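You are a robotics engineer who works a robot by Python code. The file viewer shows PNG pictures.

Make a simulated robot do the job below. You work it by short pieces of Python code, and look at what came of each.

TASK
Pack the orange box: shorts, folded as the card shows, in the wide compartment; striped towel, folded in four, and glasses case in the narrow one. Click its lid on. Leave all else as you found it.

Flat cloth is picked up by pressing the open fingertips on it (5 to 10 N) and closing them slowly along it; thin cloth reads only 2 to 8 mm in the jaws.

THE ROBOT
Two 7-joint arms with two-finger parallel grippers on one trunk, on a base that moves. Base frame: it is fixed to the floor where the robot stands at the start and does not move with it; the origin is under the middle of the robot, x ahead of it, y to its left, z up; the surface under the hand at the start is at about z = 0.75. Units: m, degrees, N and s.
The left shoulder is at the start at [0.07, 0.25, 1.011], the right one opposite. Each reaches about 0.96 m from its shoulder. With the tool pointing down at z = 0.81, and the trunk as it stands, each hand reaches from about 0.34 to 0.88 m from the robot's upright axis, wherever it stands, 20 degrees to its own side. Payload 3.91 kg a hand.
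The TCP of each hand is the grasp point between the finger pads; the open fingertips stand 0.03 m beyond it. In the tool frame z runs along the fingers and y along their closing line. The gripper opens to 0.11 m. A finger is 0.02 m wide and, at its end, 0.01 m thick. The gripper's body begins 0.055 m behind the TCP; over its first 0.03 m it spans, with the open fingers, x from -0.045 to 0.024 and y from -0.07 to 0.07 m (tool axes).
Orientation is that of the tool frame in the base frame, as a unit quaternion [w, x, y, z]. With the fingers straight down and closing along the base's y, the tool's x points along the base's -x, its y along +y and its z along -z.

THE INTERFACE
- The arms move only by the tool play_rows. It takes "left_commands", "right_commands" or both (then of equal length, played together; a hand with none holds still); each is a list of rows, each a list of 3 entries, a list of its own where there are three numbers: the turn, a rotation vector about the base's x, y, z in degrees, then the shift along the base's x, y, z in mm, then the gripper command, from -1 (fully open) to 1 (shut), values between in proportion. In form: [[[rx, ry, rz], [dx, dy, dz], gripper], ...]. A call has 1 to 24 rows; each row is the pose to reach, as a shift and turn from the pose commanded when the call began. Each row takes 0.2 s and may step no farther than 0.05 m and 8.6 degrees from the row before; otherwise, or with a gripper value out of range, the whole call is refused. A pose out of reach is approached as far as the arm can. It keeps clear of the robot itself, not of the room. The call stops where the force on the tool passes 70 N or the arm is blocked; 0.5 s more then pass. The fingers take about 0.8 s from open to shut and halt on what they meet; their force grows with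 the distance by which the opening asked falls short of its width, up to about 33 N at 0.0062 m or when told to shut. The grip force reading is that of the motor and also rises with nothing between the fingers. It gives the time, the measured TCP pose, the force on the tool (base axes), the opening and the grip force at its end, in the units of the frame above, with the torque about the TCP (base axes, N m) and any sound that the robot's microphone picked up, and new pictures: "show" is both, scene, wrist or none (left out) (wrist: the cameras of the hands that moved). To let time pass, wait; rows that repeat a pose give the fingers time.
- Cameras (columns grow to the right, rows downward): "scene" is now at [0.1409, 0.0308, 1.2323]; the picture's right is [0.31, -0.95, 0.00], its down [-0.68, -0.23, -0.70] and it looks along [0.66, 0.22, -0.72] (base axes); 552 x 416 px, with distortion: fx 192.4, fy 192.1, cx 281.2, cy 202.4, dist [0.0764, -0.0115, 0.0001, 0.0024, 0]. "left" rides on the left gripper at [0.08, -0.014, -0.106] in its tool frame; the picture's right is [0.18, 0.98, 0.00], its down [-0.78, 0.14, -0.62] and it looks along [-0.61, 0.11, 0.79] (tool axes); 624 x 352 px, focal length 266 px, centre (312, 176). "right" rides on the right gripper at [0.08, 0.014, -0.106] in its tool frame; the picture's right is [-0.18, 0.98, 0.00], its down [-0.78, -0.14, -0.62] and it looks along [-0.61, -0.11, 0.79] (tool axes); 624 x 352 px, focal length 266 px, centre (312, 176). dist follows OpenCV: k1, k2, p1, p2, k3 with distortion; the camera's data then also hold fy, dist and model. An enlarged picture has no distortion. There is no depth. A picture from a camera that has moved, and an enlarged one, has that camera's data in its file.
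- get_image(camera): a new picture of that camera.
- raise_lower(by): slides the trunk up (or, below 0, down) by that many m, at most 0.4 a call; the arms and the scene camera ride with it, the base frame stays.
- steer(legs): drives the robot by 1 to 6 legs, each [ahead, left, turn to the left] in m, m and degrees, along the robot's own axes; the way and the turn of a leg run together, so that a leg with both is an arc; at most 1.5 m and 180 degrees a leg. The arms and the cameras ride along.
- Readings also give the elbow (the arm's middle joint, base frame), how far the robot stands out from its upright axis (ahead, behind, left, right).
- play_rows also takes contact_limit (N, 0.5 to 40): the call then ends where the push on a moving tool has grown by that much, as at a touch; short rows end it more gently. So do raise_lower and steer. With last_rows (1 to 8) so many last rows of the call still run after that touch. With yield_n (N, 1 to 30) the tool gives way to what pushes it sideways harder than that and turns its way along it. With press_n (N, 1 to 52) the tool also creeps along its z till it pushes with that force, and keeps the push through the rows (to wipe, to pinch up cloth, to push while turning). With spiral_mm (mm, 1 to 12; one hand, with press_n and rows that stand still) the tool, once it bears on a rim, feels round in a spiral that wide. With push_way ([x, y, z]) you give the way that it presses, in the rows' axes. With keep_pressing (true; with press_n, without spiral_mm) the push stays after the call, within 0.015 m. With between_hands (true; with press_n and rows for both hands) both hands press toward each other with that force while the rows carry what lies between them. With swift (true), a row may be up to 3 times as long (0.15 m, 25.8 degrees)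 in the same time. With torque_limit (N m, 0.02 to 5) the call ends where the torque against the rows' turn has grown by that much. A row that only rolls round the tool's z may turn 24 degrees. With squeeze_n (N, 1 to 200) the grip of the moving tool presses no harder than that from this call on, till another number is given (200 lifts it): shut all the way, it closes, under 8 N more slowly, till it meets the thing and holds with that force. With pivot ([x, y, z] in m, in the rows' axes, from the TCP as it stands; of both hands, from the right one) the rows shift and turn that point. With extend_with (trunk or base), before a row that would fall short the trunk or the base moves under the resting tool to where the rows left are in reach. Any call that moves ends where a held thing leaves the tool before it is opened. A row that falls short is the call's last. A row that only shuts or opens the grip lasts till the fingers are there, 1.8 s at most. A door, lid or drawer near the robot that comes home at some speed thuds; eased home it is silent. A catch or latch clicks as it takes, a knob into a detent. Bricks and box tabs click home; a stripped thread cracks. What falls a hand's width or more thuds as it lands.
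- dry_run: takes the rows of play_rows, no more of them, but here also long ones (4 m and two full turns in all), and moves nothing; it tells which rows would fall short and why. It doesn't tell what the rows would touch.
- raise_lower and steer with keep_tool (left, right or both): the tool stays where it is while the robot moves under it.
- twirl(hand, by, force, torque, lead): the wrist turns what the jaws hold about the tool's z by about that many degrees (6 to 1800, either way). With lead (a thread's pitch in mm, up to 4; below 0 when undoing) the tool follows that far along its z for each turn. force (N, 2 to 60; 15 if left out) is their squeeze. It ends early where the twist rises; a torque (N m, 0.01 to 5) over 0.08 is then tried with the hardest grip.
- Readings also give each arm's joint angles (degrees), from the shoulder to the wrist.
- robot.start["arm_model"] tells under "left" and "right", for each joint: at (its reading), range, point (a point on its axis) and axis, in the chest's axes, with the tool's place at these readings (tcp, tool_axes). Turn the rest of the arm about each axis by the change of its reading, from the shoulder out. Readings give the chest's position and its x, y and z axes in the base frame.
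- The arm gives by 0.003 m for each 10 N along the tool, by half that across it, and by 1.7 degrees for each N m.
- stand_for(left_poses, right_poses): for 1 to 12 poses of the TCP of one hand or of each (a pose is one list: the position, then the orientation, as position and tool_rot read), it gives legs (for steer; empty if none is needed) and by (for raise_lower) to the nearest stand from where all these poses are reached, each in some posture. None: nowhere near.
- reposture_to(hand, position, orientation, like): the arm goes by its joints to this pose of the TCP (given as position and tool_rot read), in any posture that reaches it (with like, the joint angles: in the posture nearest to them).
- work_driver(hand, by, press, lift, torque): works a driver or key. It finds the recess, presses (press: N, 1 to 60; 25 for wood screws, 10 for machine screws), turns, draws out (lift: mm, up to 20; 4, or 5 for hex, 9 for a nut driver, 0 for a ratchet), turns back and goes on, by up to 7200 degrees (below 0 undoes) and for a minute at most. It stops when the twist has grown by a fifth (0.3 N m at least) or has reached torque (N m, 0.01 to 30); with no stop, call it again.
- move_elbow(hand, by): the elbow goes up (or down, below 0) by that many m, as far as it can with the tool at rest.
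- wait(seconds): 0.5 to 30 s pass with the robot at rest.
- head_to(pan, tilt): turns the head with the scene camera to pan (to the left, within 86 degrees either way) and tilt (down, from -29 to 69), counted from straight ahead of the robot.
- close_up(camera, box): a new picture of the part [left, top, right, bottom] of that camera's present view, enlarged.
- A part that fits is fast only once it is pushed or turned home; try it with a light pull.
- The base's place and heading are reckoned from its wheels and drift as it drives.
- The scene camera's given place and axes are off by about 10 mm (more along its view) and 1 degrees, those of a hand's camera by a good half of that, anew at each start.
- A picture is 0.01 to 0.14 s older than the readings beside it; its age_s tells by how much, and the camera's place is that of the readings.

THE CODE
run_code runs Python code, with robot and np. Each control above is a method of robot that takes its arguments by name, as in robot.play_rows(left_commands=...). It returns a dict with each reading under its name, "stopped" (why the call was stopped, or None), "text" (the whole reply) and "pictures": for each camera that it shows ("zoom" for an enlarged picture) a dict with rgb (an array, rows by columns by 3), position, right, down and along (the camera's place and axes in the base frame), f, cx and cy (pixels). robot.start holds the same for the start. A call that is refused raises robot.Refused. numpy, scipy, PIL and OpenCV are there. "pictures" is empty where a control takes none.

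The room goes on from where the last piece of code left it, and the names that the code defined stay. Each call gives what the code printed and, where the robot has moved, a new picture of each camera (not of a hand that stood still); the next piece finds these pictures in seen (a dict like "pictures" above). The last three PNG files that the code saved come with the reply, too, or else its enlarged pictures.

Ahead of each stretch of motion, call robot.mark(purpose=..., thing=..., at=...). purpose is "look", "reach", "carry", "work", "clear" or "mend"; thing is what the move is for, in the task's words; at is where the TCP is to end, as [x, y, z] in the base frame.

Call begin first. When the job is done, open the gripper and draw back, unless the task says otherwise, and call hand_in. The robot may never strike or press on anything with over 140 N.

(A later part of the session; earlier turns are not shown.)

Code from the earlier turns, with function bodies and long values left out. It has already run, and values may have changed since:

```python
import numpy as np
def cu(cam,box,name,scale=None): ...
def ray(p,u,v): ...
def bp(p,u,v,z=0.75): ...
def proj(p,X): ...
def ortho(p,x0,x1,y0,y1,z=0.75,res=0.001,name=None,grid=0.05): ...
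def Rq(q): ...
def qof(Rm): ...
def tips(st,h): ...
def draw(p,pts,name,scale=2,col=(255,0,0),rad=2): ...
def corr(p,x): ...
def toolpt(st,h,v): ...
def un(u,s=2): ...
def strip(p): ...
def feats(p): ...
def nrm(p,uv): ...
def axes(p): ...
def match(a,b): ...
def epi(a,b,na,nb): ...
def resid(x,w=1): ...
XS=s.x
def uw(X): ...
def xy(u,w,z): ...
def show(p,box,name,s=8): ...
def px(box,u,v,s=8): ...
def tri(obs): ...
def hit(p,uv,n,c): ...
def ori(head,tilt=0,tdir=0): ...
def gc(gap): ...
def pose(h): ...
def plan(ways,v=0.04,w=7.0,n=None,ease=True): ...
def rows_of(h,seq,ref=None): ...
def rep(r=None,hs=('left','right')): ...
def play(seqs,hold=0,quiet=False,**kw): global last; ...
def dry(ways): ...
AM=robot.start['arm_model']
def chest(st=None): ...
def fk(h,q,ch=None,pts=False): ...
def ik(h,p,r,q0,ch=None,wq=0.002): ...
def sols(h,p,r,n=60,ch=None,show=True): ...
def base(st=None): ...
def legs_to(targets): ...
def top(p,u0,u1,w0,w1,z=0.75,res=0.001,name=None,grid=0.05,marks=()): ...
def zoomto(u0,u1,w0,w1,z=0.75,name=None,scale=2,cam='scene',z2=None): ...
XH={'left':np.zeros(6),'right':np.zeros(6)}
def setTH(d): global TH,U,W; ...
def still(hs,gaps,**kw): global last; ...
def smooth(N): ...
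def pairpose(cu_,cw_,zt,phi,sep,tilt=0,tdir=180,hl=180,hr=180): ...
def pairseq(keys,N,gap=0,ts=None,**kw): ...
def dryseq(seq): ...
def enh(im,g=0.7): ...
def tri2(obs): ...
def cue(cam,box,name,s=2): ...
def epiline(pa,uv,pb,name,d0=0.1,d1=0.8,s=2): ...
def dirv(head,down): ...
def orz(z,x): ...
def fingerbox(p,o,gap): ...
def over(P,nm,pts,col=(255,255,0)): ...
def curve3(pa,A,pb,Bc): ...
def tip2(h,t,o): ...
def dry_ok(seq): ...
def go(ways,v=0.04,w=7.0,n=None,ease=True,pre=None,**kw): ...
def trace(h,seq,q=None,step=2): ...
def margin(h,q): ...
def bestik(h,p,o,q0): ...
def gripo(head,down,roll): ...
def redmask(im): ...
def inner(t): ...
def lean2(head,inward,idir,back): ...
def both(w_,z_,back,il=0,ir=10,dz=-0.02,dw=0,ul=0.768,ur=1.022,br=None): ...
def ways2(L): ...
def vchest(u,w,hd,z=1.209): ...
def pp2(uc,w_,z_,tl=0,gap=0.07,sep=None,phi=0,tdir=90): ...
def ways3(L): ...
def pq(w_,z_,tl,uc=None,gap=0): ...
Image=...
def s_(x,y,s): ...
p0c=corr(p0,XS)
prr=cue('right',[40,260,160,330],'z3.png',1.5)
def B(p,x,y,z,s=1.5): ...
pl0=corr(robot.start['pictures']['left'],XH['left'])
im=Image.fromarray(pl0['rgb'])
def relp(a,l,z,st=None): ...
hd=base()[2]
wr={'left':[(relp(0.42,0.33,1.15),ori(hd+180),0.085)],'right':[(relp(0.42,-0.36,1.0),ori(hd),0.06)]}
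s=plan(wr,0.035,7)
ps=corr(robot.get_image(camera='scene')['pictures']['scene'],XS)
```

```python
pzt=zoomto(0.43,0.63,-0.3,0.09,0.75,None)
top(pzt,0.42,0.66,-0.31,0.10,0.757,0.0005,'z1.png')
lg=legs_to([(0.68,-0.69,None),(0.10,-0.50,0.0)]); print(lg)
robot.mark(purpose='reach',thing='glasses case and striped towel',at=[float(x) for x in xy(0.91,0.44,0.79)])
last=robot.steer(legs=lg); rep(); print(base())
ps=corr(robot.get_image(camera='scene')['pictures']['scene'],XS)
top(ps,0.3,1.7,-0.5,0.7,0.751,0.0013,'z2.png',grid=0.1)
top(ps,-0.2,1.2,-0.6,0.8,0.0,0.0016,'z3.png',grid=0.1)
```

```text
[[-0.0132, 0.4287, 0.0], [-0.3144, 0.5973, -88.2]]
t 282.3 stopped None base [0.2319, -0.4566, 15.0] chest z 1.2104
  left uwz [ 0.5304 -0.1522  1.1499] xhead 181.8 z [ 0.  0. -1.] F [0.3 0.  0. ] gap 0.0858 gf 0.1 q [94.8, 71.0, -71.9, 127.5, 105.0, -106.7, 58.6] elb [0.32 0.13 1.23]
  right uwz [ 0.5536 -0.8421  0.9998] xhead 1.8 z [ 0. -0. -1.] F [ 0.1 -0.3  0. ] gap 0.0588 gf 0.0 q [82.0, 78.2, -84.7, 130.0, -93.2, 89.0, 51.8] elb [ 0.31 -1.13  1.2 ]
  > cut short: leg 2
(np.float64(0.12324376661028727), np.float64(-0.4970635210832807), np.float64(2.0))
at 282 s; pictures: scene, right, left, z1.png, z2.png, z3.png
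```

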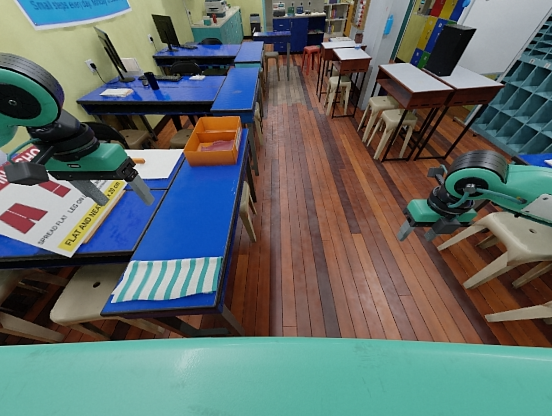

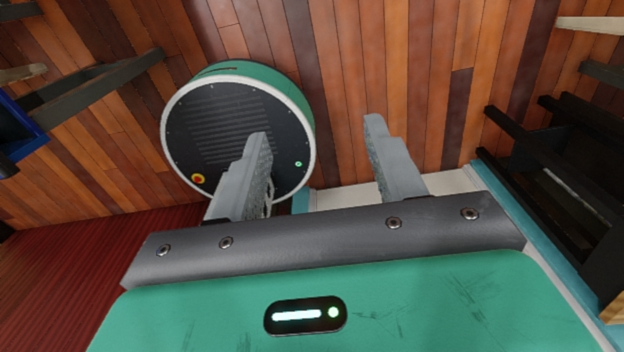

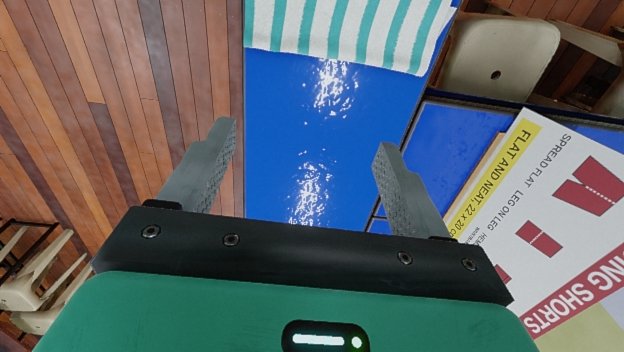

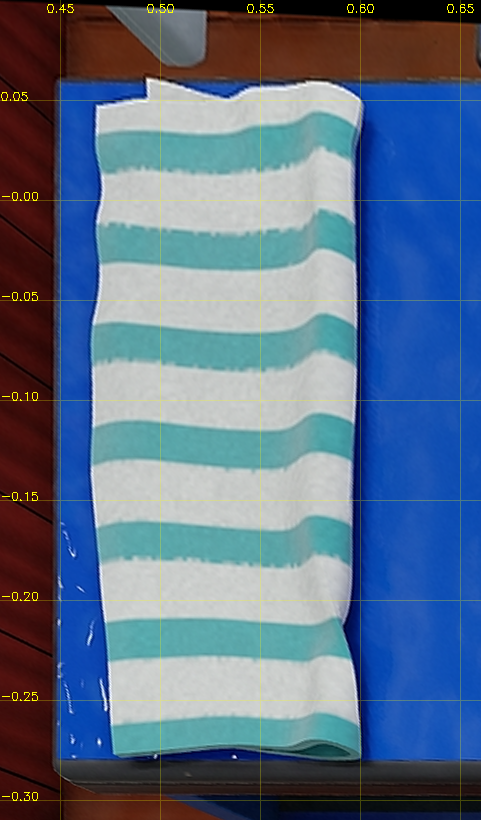

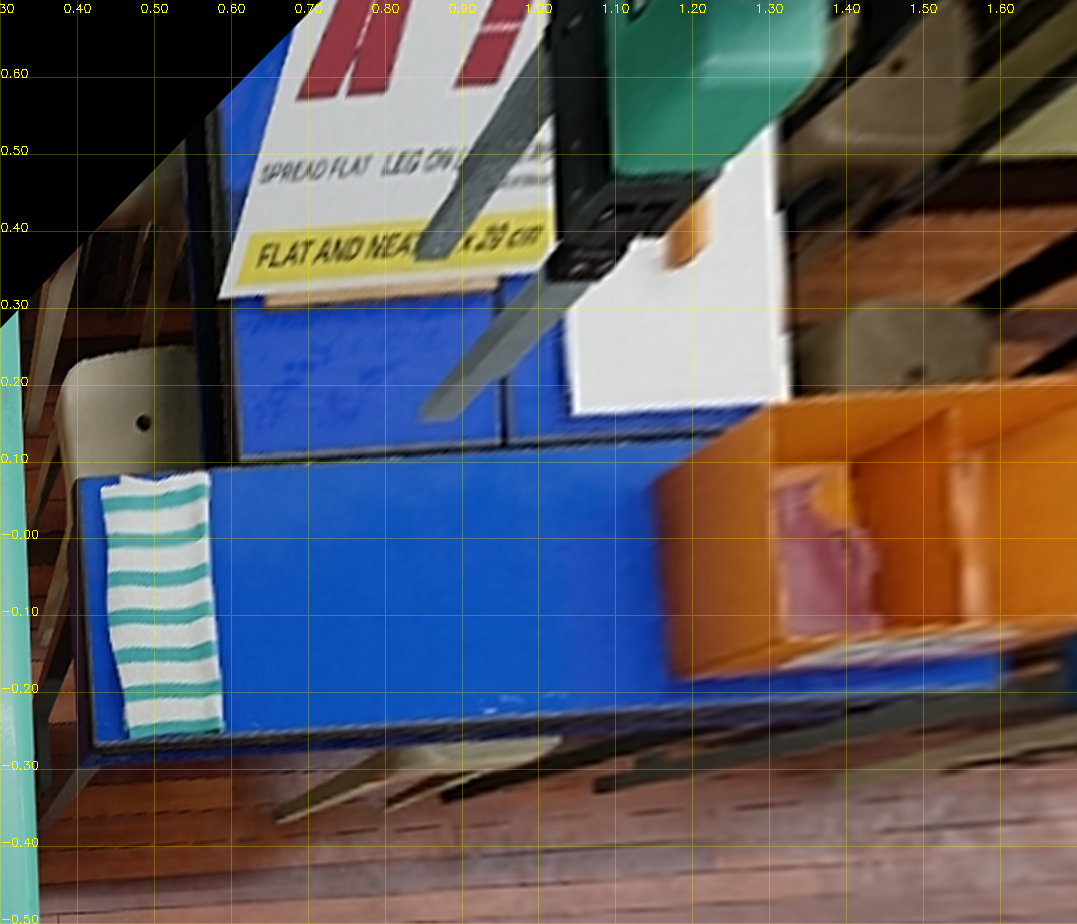

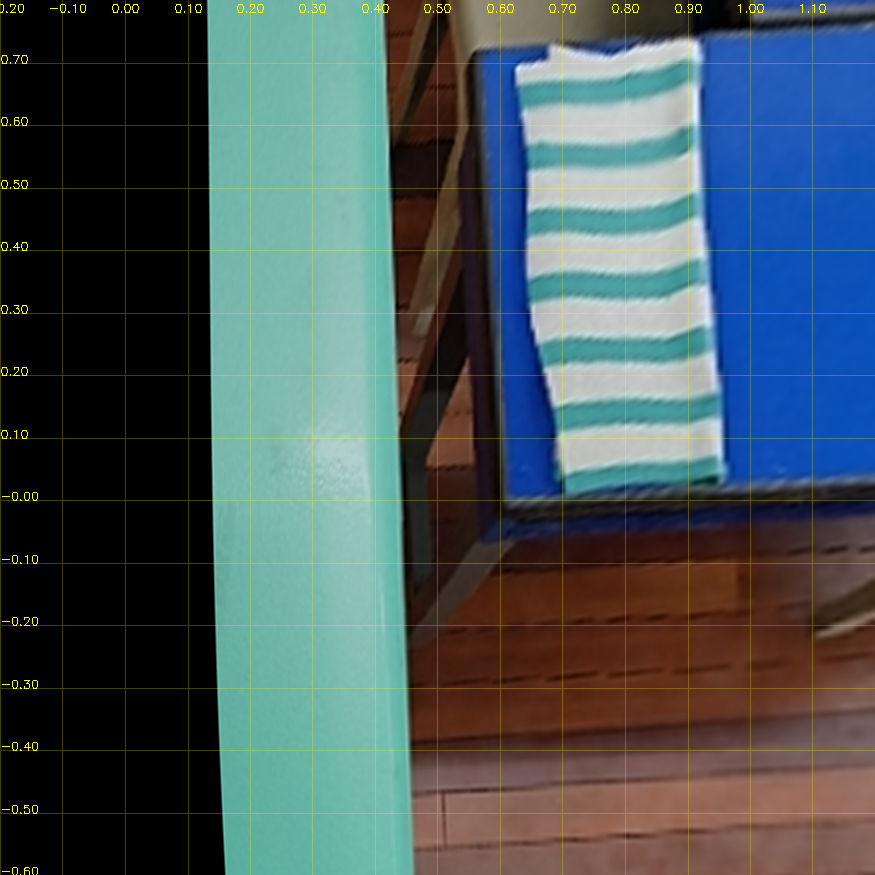

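```python
print(last['text'])
setTH(16.4); print(base())
pz=zoomto(0.35,1.7,-0.4,0.3,0.75,None)
top(ps,0.3,1.7,-0.5,0.7,0.751,0.0013,'z2.png',grid=0.1)
pl=corr(robot.get_image(camera='left')['pictures']['left'],XH['left'])
top(pl,0.3,1.3,-0.5,0.5,0.751,0.001,'z1.png',grid=0.05)
top(pl,-0.2,1.2,-0.6,0.9,0.0,0.0016,'z3.png',grid=0.1)
```

```text
time_s: 282.3
left_position: [0.551, -0.029, 1.1499]
left_tool_rot: [0.002, -0.129, 0.992, 0.002]
left_ft_force: [0.3, 0.1, 0.0]
left_ft_torque: [-0.03, 0.01, 0.0]
left_finger_gap: 0.0858
left_finger_force: 0.1
left_joint angles: [94.8, 71.0, -71.9, 127.5, 105.0, -106.7, 58.6]
left_elbow: [0.279, 0.2009, 1.2291]
right_position: [0.7288, -0.696, 0.9998]
right_tool_rot: [0.001, 0.992, 0.129, 0.001]
right_ft_force: [0.2, -0.3, 0.0]
right_ft_torque: [0.04, 0.04, -0.01]
right_finger_gap: 0.0588
right_finger_force: 0.0
right_joint angles: [82.0, 78.2, -84.7, 130.0, -93.2, 89.0, 51.8]
right_elbow: [0.5599, -1.028, 1.1981]
trunk travel left (down, up): [-0.646, 0.294]
robot x, y, heading: [0.2319, -0.4566, 15.0]
stands out: [0.53, 0.29, 0.7, 0.71]
chest position: [0.2343, -0.4559, 1.2104]
chest axes: [[0.9659, 0.2588, -0.003], [-0.2588, 0.9659, 0.0005], [0.003, 0.0003, 1.0]]
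head pan, tilt: [0.0, 48.1]
cut short: leg 2
(np.float64(0.09354780150138194), np.float64(-0.5034977446168533), np.float64(-1.3999999999999986))
at 282 s; pictures: z2.png, z1.png, z3.png
```

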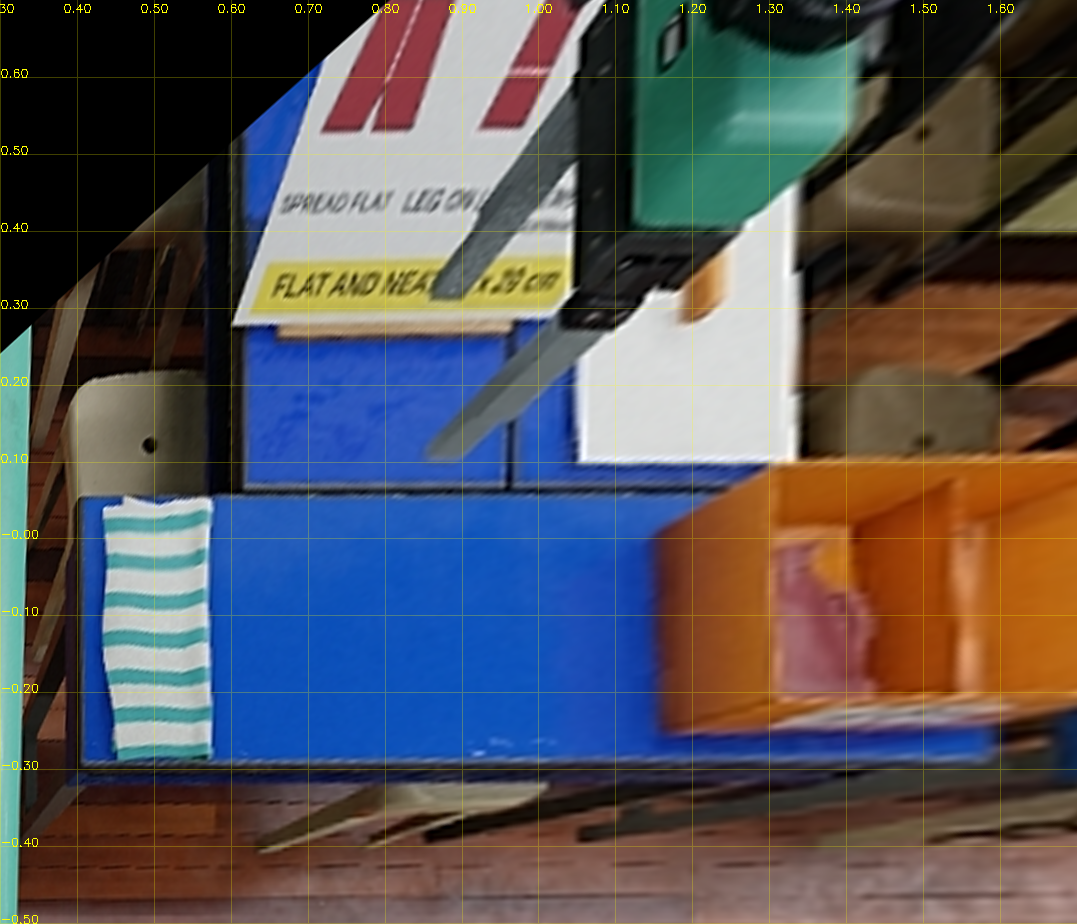

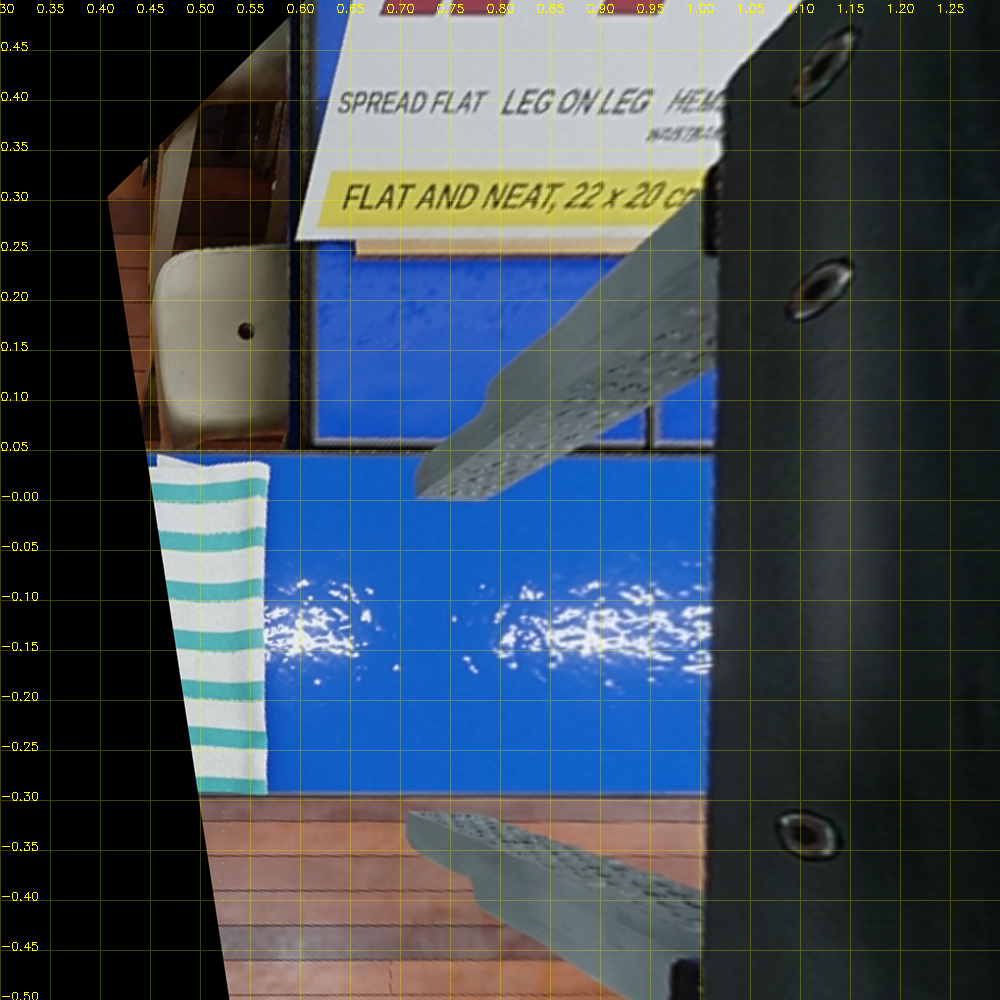

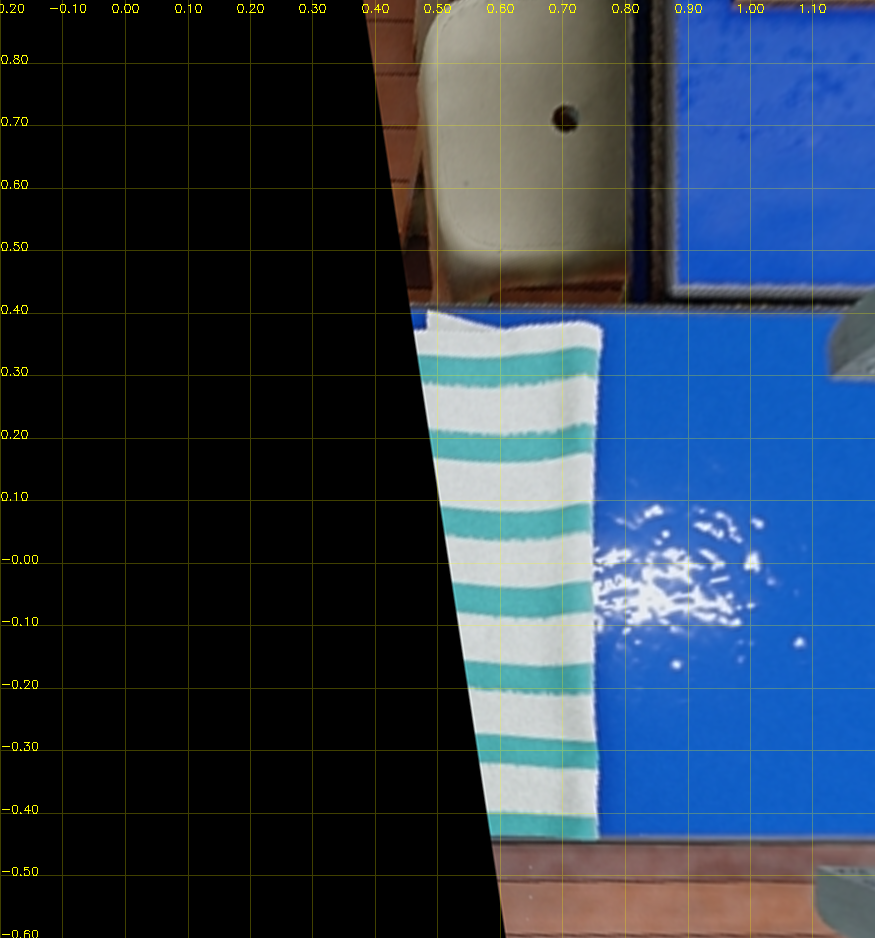

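```python
lg=legs_to([(0.09,0.25,0.0)]); print(lg)
last=robot.steer(legs=lg); rep(); print(base())
ps=corr(robot.get_image(camera='scene')['pictures']['scene'],XS)
top(ps,0.3,1.4,-0.4,0.8,0.751,0.0012,'z2.png',grid=0.1)
pzc=zoomto(0.6,1.1,0.3,0.65,0.75,'z1.png',z2=0.85)
```

```text
[[-0.0128, 0.7534, 1.4]]
t 286.5 stopped None base [0.0106, 0.2708, 17.2] chest z 1.2103
  left uwz [0.5024 0.594  1.1504] xhead 180.7 z [ 0.  0. -1.] F [ 0.8 -0.2  0.2] gap 0.0858 gf 0.1 q [94.8, 71.0, -71.9, 127.5, 105.1, -106.7, 58.7] elb [0.29 0.88 1.23]
  right uwz [ 0.5134 -0.0963  0.9995] xhead 0.7 z [ 0. -0. -1.] F [-0.1 -0.4 -0.2] gap 0.0588 gf 0.1 q [82.0, 78.3, -84.7, 130.0, -93.2, 89.0, 51.9] elb [ 0.27 -0.38  1.2 ]
(np.float64(0.08662679464317555), np.float64(0.2567894048629131), np.float64(0.8000000000000007))
at 287 s; pictures: scene, right, left, z2.png, z1.png
```

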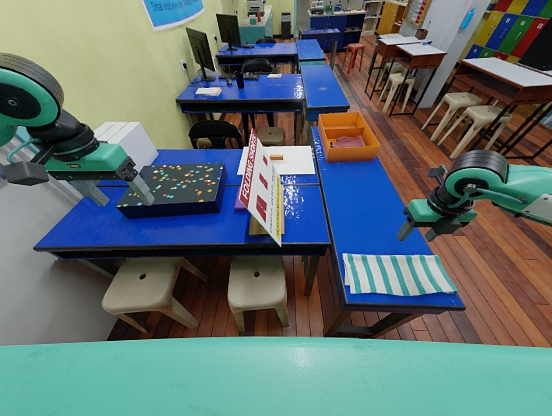

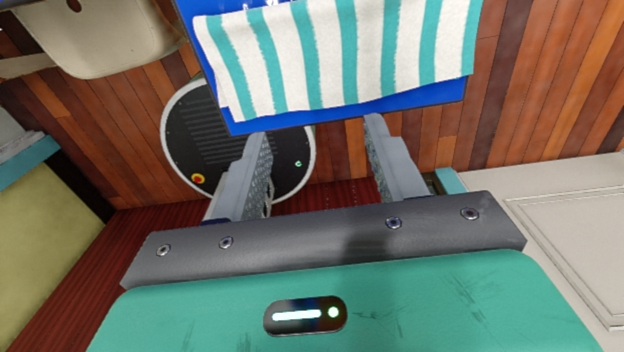

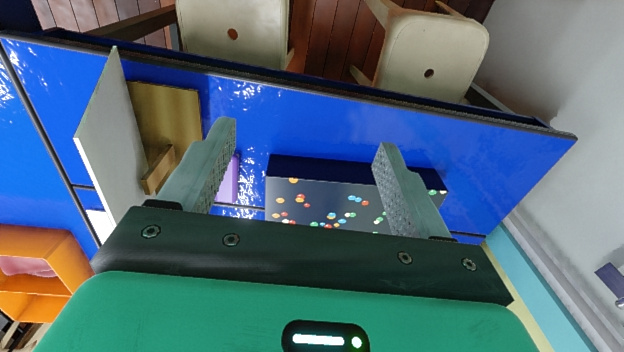

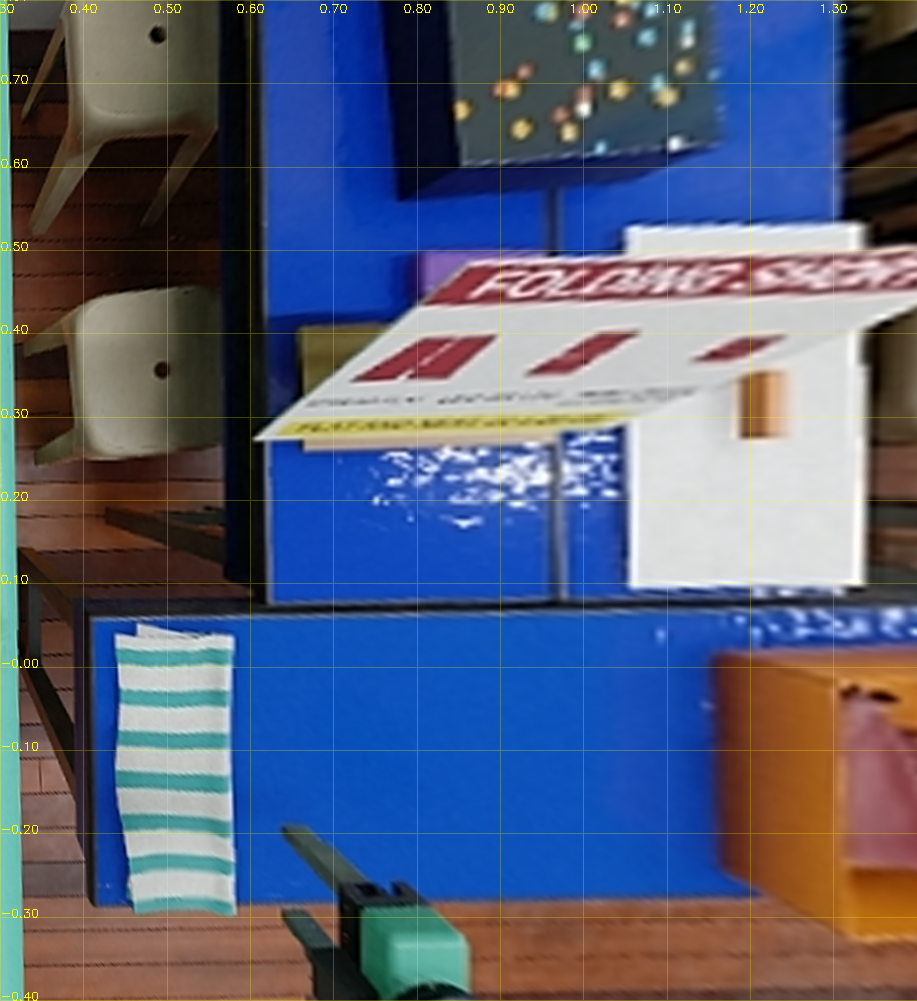

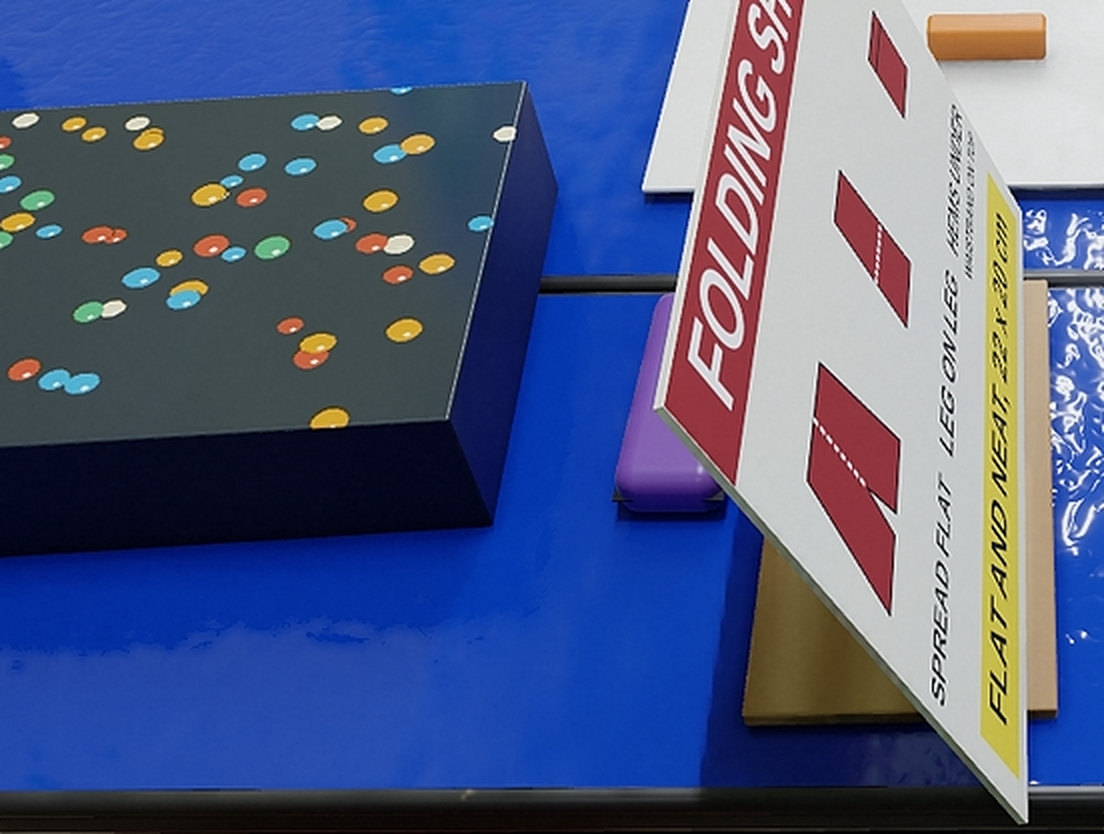

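```python
plc=cue('left',[60,30,300,230],'z1.png',1.5)
pr=corr(robot.get_image(camera='right')['pictures']['right'],XH['right'])
a=top(pr,0.38,0.64,-0.33,0.10,0.756,0.0005)
pzt=zoomto(0.40,0.62,-0.31,0.08,0.75,None)
b=top(pzt,0.38,0.64,-0.33,0.10,0.756,0.0005)
Image.fromarray(np.hstack([a,b])).save('z2.png')
print('case near corners (scene) z=.768',B(pzc,612,499,0.768,2),B(pzc,724,497,0.768,2))
print('case far left',B(pzc,662,296,0.783,2))
print('game box',B(pzc,493,525,0.751,2),B(pzc,557,188,0.751,2))
print('stand',B(pzc,745,725,0.751,2))
```

```text
case near corners (scene) z=.768 [0.779 0.49  0.768] [0.78  0.431 0.768]
case far left [0.916 0.484 0.783]
game box [0.775 0.556 0.751] [1.051 0.58  0.751]
stand [0.653 0.406 0.751]
at 287 s; pictures: z1.png, z2.png
```

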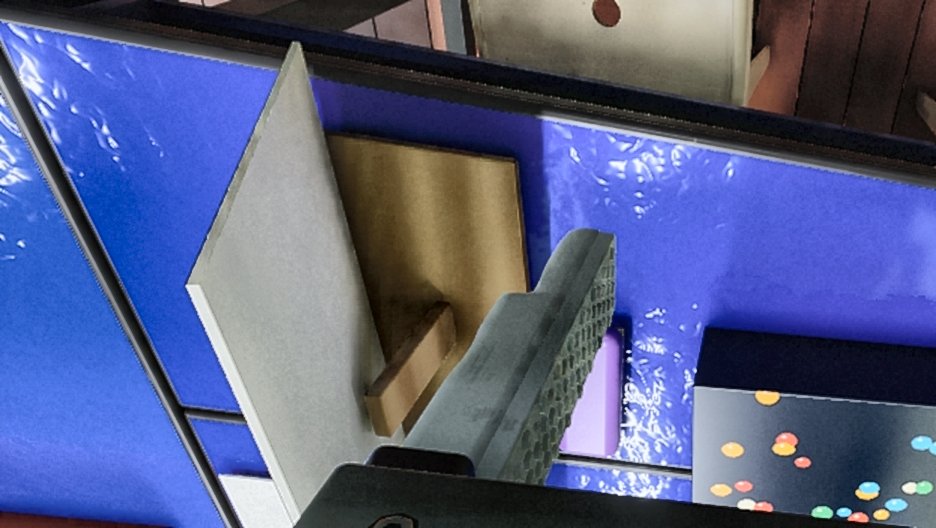

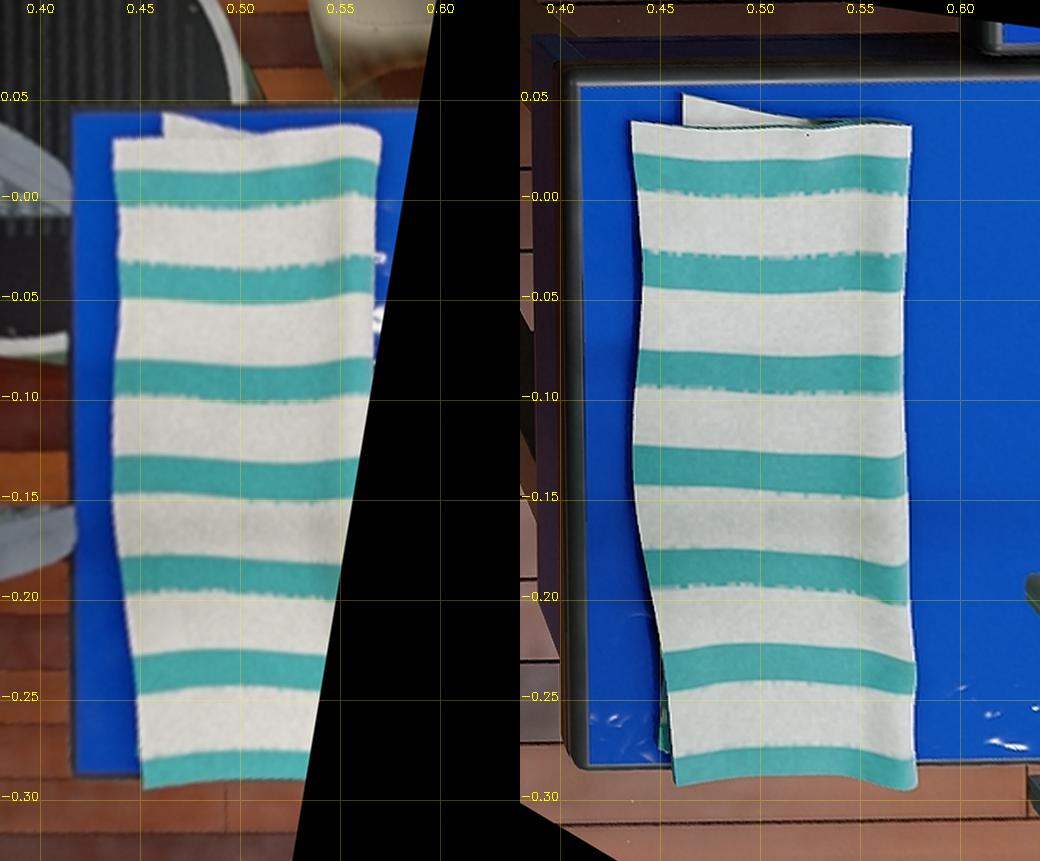

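```python
print('case near-left seam corner',tri2([(pzc,s_(612,499,2)),(plc,s_(625,328,1.5))]))
print('card top near',tri2([(pzc,s_(654,407,2)),(plc,s_(198,285,1.5))]))
print('card bottom near',tri2([(pzc,s_(1025,824,2)),(plc,s_(297,42,1.5))]))
print('gamebox top near',tri2([(pzc,s_(447,420,2)),(plc,s_(694,386,1.5))]))
print('gamebox bottom near',tri2([(pzc,s_(493,525,2)),(plc,s_(705,327,1.5))]))
print('stand corner',tri2([(pzc,s_(745,714,2)),(plc,s_(514,161,1.5))]))
print('case left edge by left cam',B(plc,625,328,0.768),B(plc,619,456,0.768),B(plc,615,456,0.785))
plc2=cue('left',[205,140,255,215],'z1.png',1.5)
```

```text
case near-left seam corner (array([0.7713, 0.4879, 0.7726]), array([0.0031, 0.0031]))
card top near (array([0.5934, 0.3853, 1.0336]), array([0.002, 0.002]))
card bottom near (array([0.5943, 0.2717, 0.7603]), array([0.0023, 0.0023]))
gamebox top near (array([0.7664, 0.5534, 0.839 ]), array([0.0023, 0.0023]))
gamebox bottom near (array([0.7661, 0.5519, 0.7591]), array([0.0022, 0.0022]))
stand corner (array([0.6484, 0.4043, 0.7627]), array([0.0032, 0.0032]))
case left edge by left cam [0.771 0.488 0.768] [0.921 0.486 0.768] [0.904 0.486 0.785]
at 287 s; pictures: z1.png
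```

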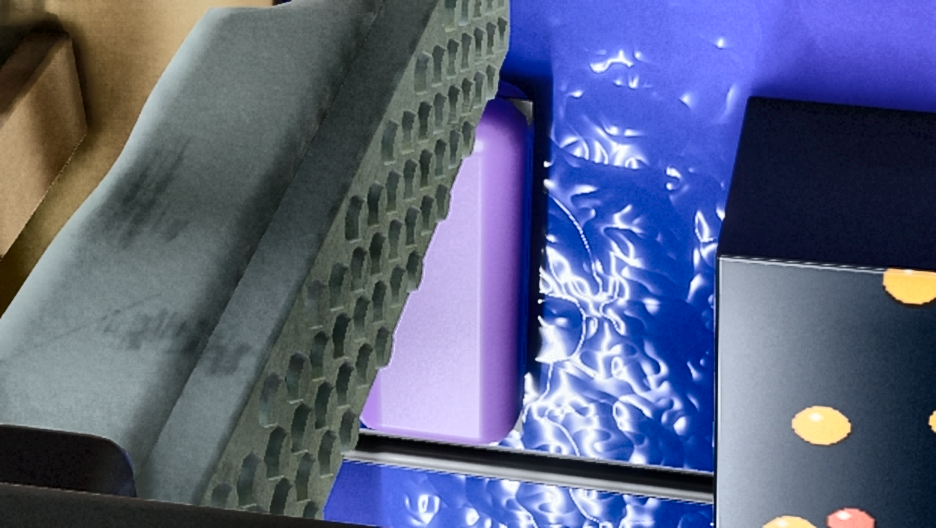

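```python
oC=ori(179.5,7,-90); oT=ori(0)
def tp(u,w,z,o): return tip2('x',xy(u,w,z),o)
wa={'left':[(tp(0.60,0.54,0.99,ori(180,3,-90)),ori(180,3,-90),0.08),(tp(0.74,0.485,0.885,oC),oC,0.076),(tp(0.83,0.465,0.835,oC),oC,0.076)],
    'right':[(tp(0.509,-0.115,0.89,oT),oT,0.06),(tp(0.505,-0.130,0.815,oT),oT,0.06),(tp(0.505,-0.131,0.768,oT),oT,0.06)]}
s=plan(wa,0.03,6); print(dry_ok(s),len(s['left']))
q=np.array(last['left_joint angles'])
for i,(p,o,_) in enumerate(s['left']):
    q,e,an=ik('left',p,o,q,wq=0.01)
    J=fk('left',q,pts=True)
    if i%3==0 or i==len(s['left'])-1: print(i,q.round(0),'elb',uw(J[3]).round(2),'wrist',uw(J[5]).round(3),'tcp',uw(p).round(3))
trace('right',s['right'],step=5)
```

```text
True 17
0 [  93.   70.  -73.  127.  103. -105.   58.] elb [0.3  0.88 1.23] wrist [0.509 0.59  1.328] tcp [0.509 0.589 1.138]
3 [ 86.  64. -78. 122.  94. -97.  57.] elb [0.34 0.86 1.2 ] wrist [0.557 0.567 1.258] tcp [0.557 0.562 1.068]
6 [ 81.  57. -81. 113.  88. -90.  54.] elb [0.38 0.83 1.18] wrist [0.614 0.547 1.197] tcp [0.614 0.536 1.007]
9 [ 77.  48. -83.  99.  85. -85.  49.] elb [0.42 0.8  1.15] wrist [0.68  0.527 1.144] tcp [0.68  0.509 0.955]
12 [ 75.  38. -84.  82.  84. -81.  41.] elb [0.47 0.74 1.13] wrist [0.751 0.509 1.096] tcp [0.751 0.485 0.908]
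15 [ 74.  27. -84.  61.  84. -78.  31.] elb [0.5  0.68 1.11] wrist [0.821 0.493 1.058] tcp [0.821 0.47  0.869]
16 [ 74.  25. -84.  58.  84. -78.  30.] elb [0.51 0.67 1.11] wrist [0.83  0.492 1.053] tcp [0.83  0.469 0.865]
    0 [ 81.  78. -85. 129. -94.  88.  52.] 0.0 [ 0.27 -0.38  1.19]
    5 [  75.   79.  -90.  127. -102.   80.   50.] 0.0 [ 0.26 -0.38  1.18]
    10 [  69.   79.  -94.  124. -108.   72.   49.] 0.0 [ 0.26 -0.38  1.17]
    15 [  64.   75.  -98.  119. -113.   65.   50.] 0.0 [ 0.28 -0.37  1.15]
    16 [  64.   75.  -98.  118. -113.   65.   50.] 0.0 [ 0.28 -0.37  1.15]
at 287 s; pictures: scene
```

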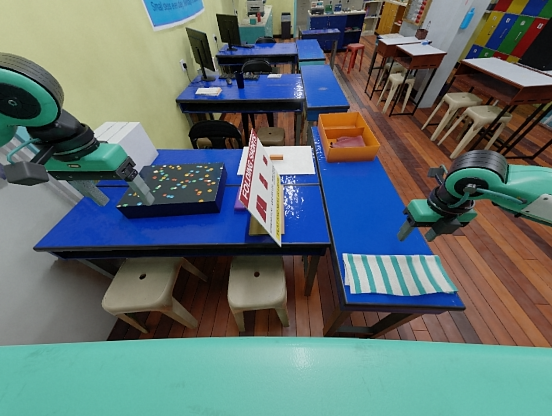

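```python
robot.mark(purpose='reach',thing='striped towel and glasses case',at=[float(x) for x in xy(0.505,-0.131,0.785)])
go(wa,0.03,6)
pl=corr(robot.get_image(camera='left')['pictures']['left'],XH['left'])
top(pl,0.70,1.0,0.33,0.62,0.77,0.0004,'z1.png')
pr=corr(robot.get_image(camera='right')['pictures']['right'],XH['right'])
top(pr,0.38,0.64,-0.33,0.10,0.756,0.0005,'z2.png')
```

```text
t 290.4 stopped None base [0.0106, 0.2707, 17.2] chest z 1.2113
  left uwz [0.8299 0.4691 0.8641] xhead 179.4 z [ 0.   -0.12 -0.99] F [0.6 0.2 0.2] gap 0.077 gf 0.1 q [73.5, 25.8, -82.8, 59.1, 83.1, -78.6, 30.6] elb [0.51 0.67 1.11]
  right uwz [ 0.504  -0.1308  0.7978] xhead 0.3 z [-0. -0. -1.] F [-0.1 -0.4 -0.3] gap 0.0588 gf 0.1 q [63.1, 75.6, -97.4, 118.8, -114.0, 64.7, 49.8] elb [ 0.27 -0.37  1.15]
  > left joints allow a turn about the tool's z of: [200.0, -140.0]
  > right joints allow a turn about the tool's z of: [120.0, -220.0]
at 290 s; pictures: scene, right, left, z1.png, z2.png
```

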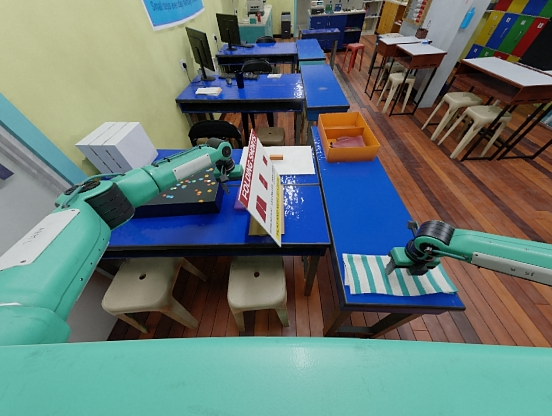

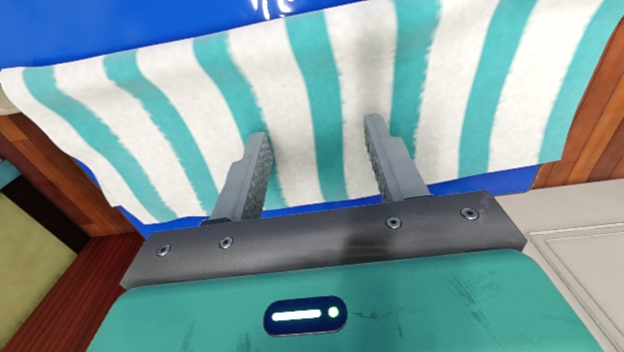

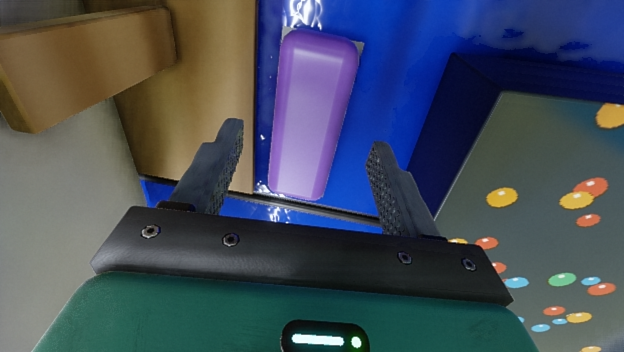

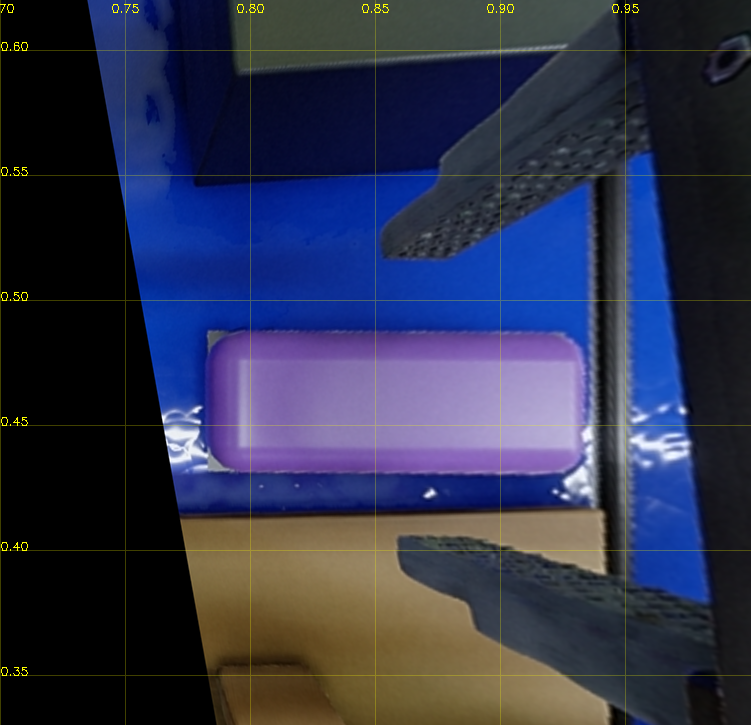

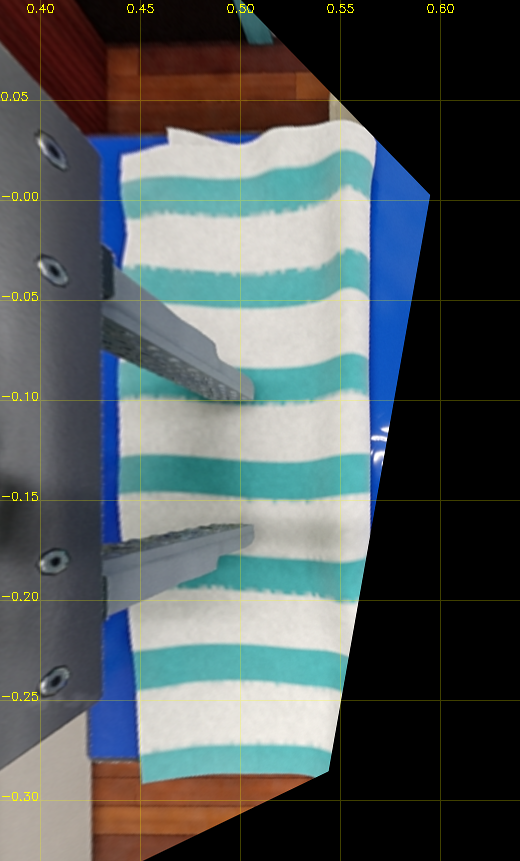

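```python
plz=cue('left',[230,10,400,215],'z1.png',1.5)
robot.mark(purpose='reach',thing='striped towel',at=[float(x) for x in xy(0.505,-0.131,0.783)])
still(('right',),[0.06]*7,press_n=7.5)
still(('right',),[0.048,0.036,0.024,0.012,0.0,0.0,0.0],press_n=7.5)
```

```text
t 292.1 stopped None base [0.0106, 0.2707, 17.2] chest z 1.2113
  right uwz [ 0.5048 -0.1308  0.7866] xhead 0.3 z [-0. -0. -1.] F [-1.3 -1.7  8.2] gap 0.0588 gf 0.0 q [62.0, 74.7, -97.6, 117.6, -115.0, 63.7, 50.1] elb [ 0.28 -0.37  1.15]
  > right joints allow a turn about the tool's z of: [120.0, -220.0]
t 294.4 stopped None base [0.0106, 0.2707, 17.2] chest z 1.2113
  right uwz [ 0.5054 -0.1306  0.7871] xhead 359.9 z [ 0.  0. -1.] F [ 0.3 -0.3  8.1] gap 0.0089 gf 30.7 q [61.8, 74.9, -97.4, 117.6, -114.7, 63.2, 50.2] elb [ 0.28 -0.37  1.15]
  > right joints allow a turn about the tool's z of: [120.0, -220.0]
at 294 s; pictures: scene, right, z1.png
```

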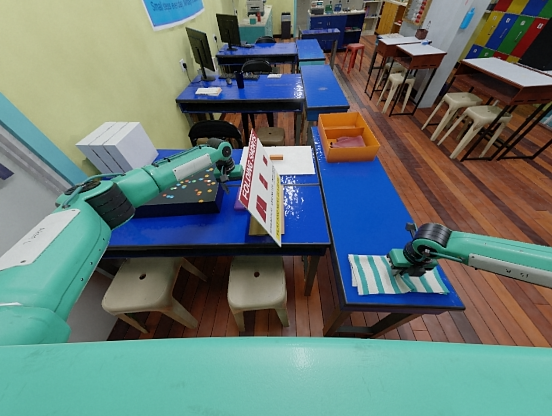

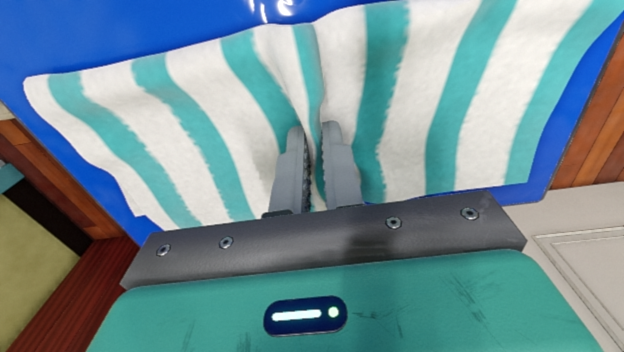

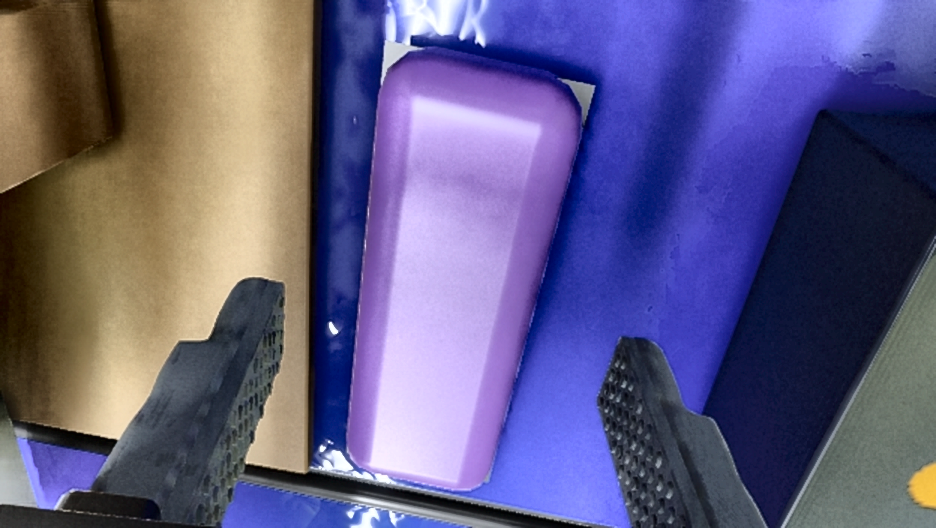

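```python
print(tri2([(pzc,s_(612,499,2)),(plz,s_(595,85,1.5))]),tri2([(plc,s_(625,328,1.5)),(plz,s_(595,85,1.5))]))
print(tri2([(pzc,s_(724,497,2)),(plz,s_(385,41,1.5))]))
for z in (0.765,0.77,0.775):
    print(z,B(plz,595,85,z),B(plz,385,41,z),B(plz,488,487,z),B(plz,347,462,z))
print('stand edge',B(plz,312,240,0.765),B(plz,308,472,0.765))
print('tips',B(plz,284,295,0.839),B(plz,622,340,0.830))
```

```text
(array([0.7837, 0.4901, 0.7631]), array([0.0014, 0.0014])) (array([0.7849, 0.4872, 0.7508]), array([0.003, 0.003]))
(array([0.7837, 0.4317, 0.7648]), array([0.0007, 0.0007]))
0.765 [0.784 0.489 0.765] [0.784 0.431 0.765] [0.933 0.489 0.765] [0.935 0.431 0.765]
0.77 [0.783 0.488 0.77 ] [0.783 0.432 0.77 ] [0.929 0.488 0.77 ] [0.931 0.432 0.77 ]
0.775 [0.782 0.488 0.775] [0.782 0.433 0.775] [0.924 0.488 0.775] [0.926 0.433 0.775]
stand edge [0.845 0.413 0.765] [0.945 0.415 0.765]
tips [0.824 0.428 0.839] [0.823 0.504 0.83 ]
at 294 s; pictures: none, as the robot has not moved
```

```python
oC=ori(180,5,-90)
robot.mark(purpose='reach',thing='glasses case',at=[float(x) for x in tp(0.858,0.461,0.7585,oC)])
go({'left':[(tp(0.855,0.4635,0.80,oC),oC,0.071),(tp(0.858,0.461,0.7585,oC),oC,0.071)]},0.014,3,contact_limit=6)
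if not last['stopped']:
    still(('left',),[0.06,0.05,0.04,0.04])
```

```text
t 298.2 stopped None base [0.0106, 0.2707, 17.2] chest z 1.2101
  left uwz [0.859  0.4636 0.7879] xhead 180.3 z [-0.   -0.09 -1.  ] F [0.6 0.3 0.3] gap 0.071 gf 0.0 q [70.2, 15.6, -85.2, 39.1, 83.1, -72.9, 22.3] elb [0.52 0.6  1.08]
  > left joints allow a turn about the tool's z of: [190.0, -150.0]
t 299.5 stopped None base [0.0106, 0.2707, 17.2] chest z 1.2101
  left uwz [0.858  0.4636 0.7882] xhead 180.3 z [-0.   -0.09 -1.  ] F [1.  0.4 0.6] gap 0.0596 gf 29.4 q [70.2, 16.0, -85.3, 40.0, 82.9, -72.8, 22.7] elb [0.52 0.61 1.08]
  > left joints allow a turn about the tool's z of: [190.0, -150.0]
at 300 s; pictures: scene, left
```

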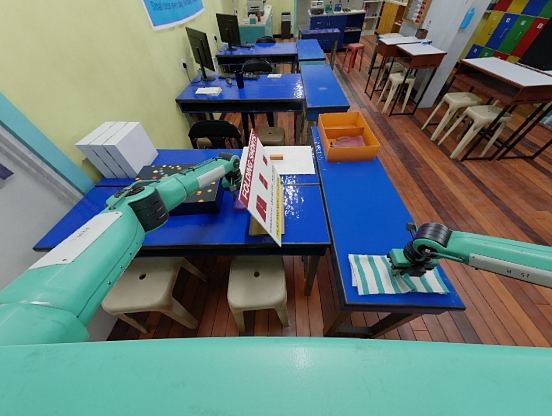

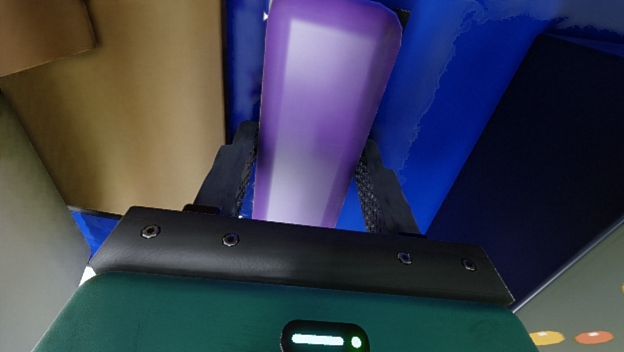

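```python
robot.mark(purpose='carry',thing='striped towel and glasses case',at=[float(x) for x in xy(0.53,-0.06,1.08)])
o0=ori(180.5)
wl={'left':[(tp(0.856,0.467,0.82,oC),oC,None),(tp(0.82,0.485,0.885,oC),oC,None),(tp(0.73,0.505,0.95,oC),oC,None),(tp(0.58,0.53,1.04,o0),o0,None),(tp(0.49,0.53,1.09,o0),o0,None)],
    'right':[(tp(0.505,-0.131,0.81,oT),oT,None),(tp(0.505,-0.131,0.865,oT),oT,None),(tp(0.505,-0.131,0.92,oT),oT,None),(tp(0.52,-0.10,1.0,ori(50)),ori(50),None),(tp(0.535,-0.06,1.045,ori(90.8)),ori(90.8),None)]}
s=plan(wl,0.022,4.5); print(dry_ok(s),len(s['left']))
trace('left',s['left'],step=6); trace('right',s['right'],step=6)
go(wl,0.022,4.5)
pz=zoomto(0.43,0.65,-0.18,0.06,0.85,'z1.png',z2=1.1)
```

```text
True 34
    0 [ 71.  16. -85.  40.  83. -74.  22.] 0.0 [0.52 0.6  1.08]
    6 [ 78.  30. -84.  64.  85. -83.  33.] 0.0 [0.5  0.69 1.14]
    12 [ 81.  44. -82.  92.  87. -88.  46.] 0.0 [0.45 0.78 1.17]
    18 [ 85.  53. -81. 109.  90. -94.  55.] 0.0 [0.41 0.82 1.19]
    24 [ 88.  59. -78. 121.  94. -99.  62.] 0.0 [0.37 0.84 1.21]
    30 [  92.   63.  -76.  130.  101. -102.   68.] 0.0 [0.35 0.86 1.22]
    33 [  93.   64.  -75.  132.  103. -102.   70.] 0.0 [0.34 0.86 1.23]
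    0 [  63.   75.  -97.  118. -114.   65.   50.] 0.0 [ 0.28 -0.37  1.15]
    6 [  71.   81.  -91.  126. -105.   76.   48.] 0.0 [ 0.25 -0.38  1.18]
    12 [ 76.  82. -87. 128. -98.  83.  44.] 0.0 [ 0.24 -0.39  1.19]
    18 [ 81.  81. -83. 129. -93.  89.  20.] 0.0 [ 0.25 -0.38  1.2 ]
    24 [ 84.  77. -81. 128. -89.  94.  -3.] 0.0 [ 0.28 -0.38  1.2 ]
    30 [ 87.  72. -79. 127. -85.  98. -25.] 0.0 [ 0.31 -0.37  1.21]
    33 [ 88.  70. -78. 127. -84.  99. -33.] 0.0 [ 0.33 -0.36  1.21]
t 307.8 stopped None base [0.0106, 0.2707, 17.2] chest z 1.2107
  left uwz [0.4905 0.5303 1.1204] xhead 180.2 z [ 0.   -0.01 -1.  ] F [ 0.1 -0.1 -0.8] gap 0.0596 gf 30.0 q [91.7, 63.6, -72.7, 132.6, 103.4, -102.7, 69.8] elb [0.34 0.86 1.22]
  right uwz [ 0.5351 -0.0596  1.0724] xhead 90.8 z [ 0.  0. -1.] F [-0.1 -0.4 -0.5] gap 0.0081 gf 28.5 q [86.7, 70.5, -76.9, 127.3, -85.0, 98.5, -33.0] elb [ 0.32 -0.36  1.21]
  > left joints allow a turn about the tool's z of: [240.0, -100.0]
  > right joints allow a turn about the tool's z of: [200.0, -140.0]
at 309 s; pictures: scene, right, left, z1.png
```

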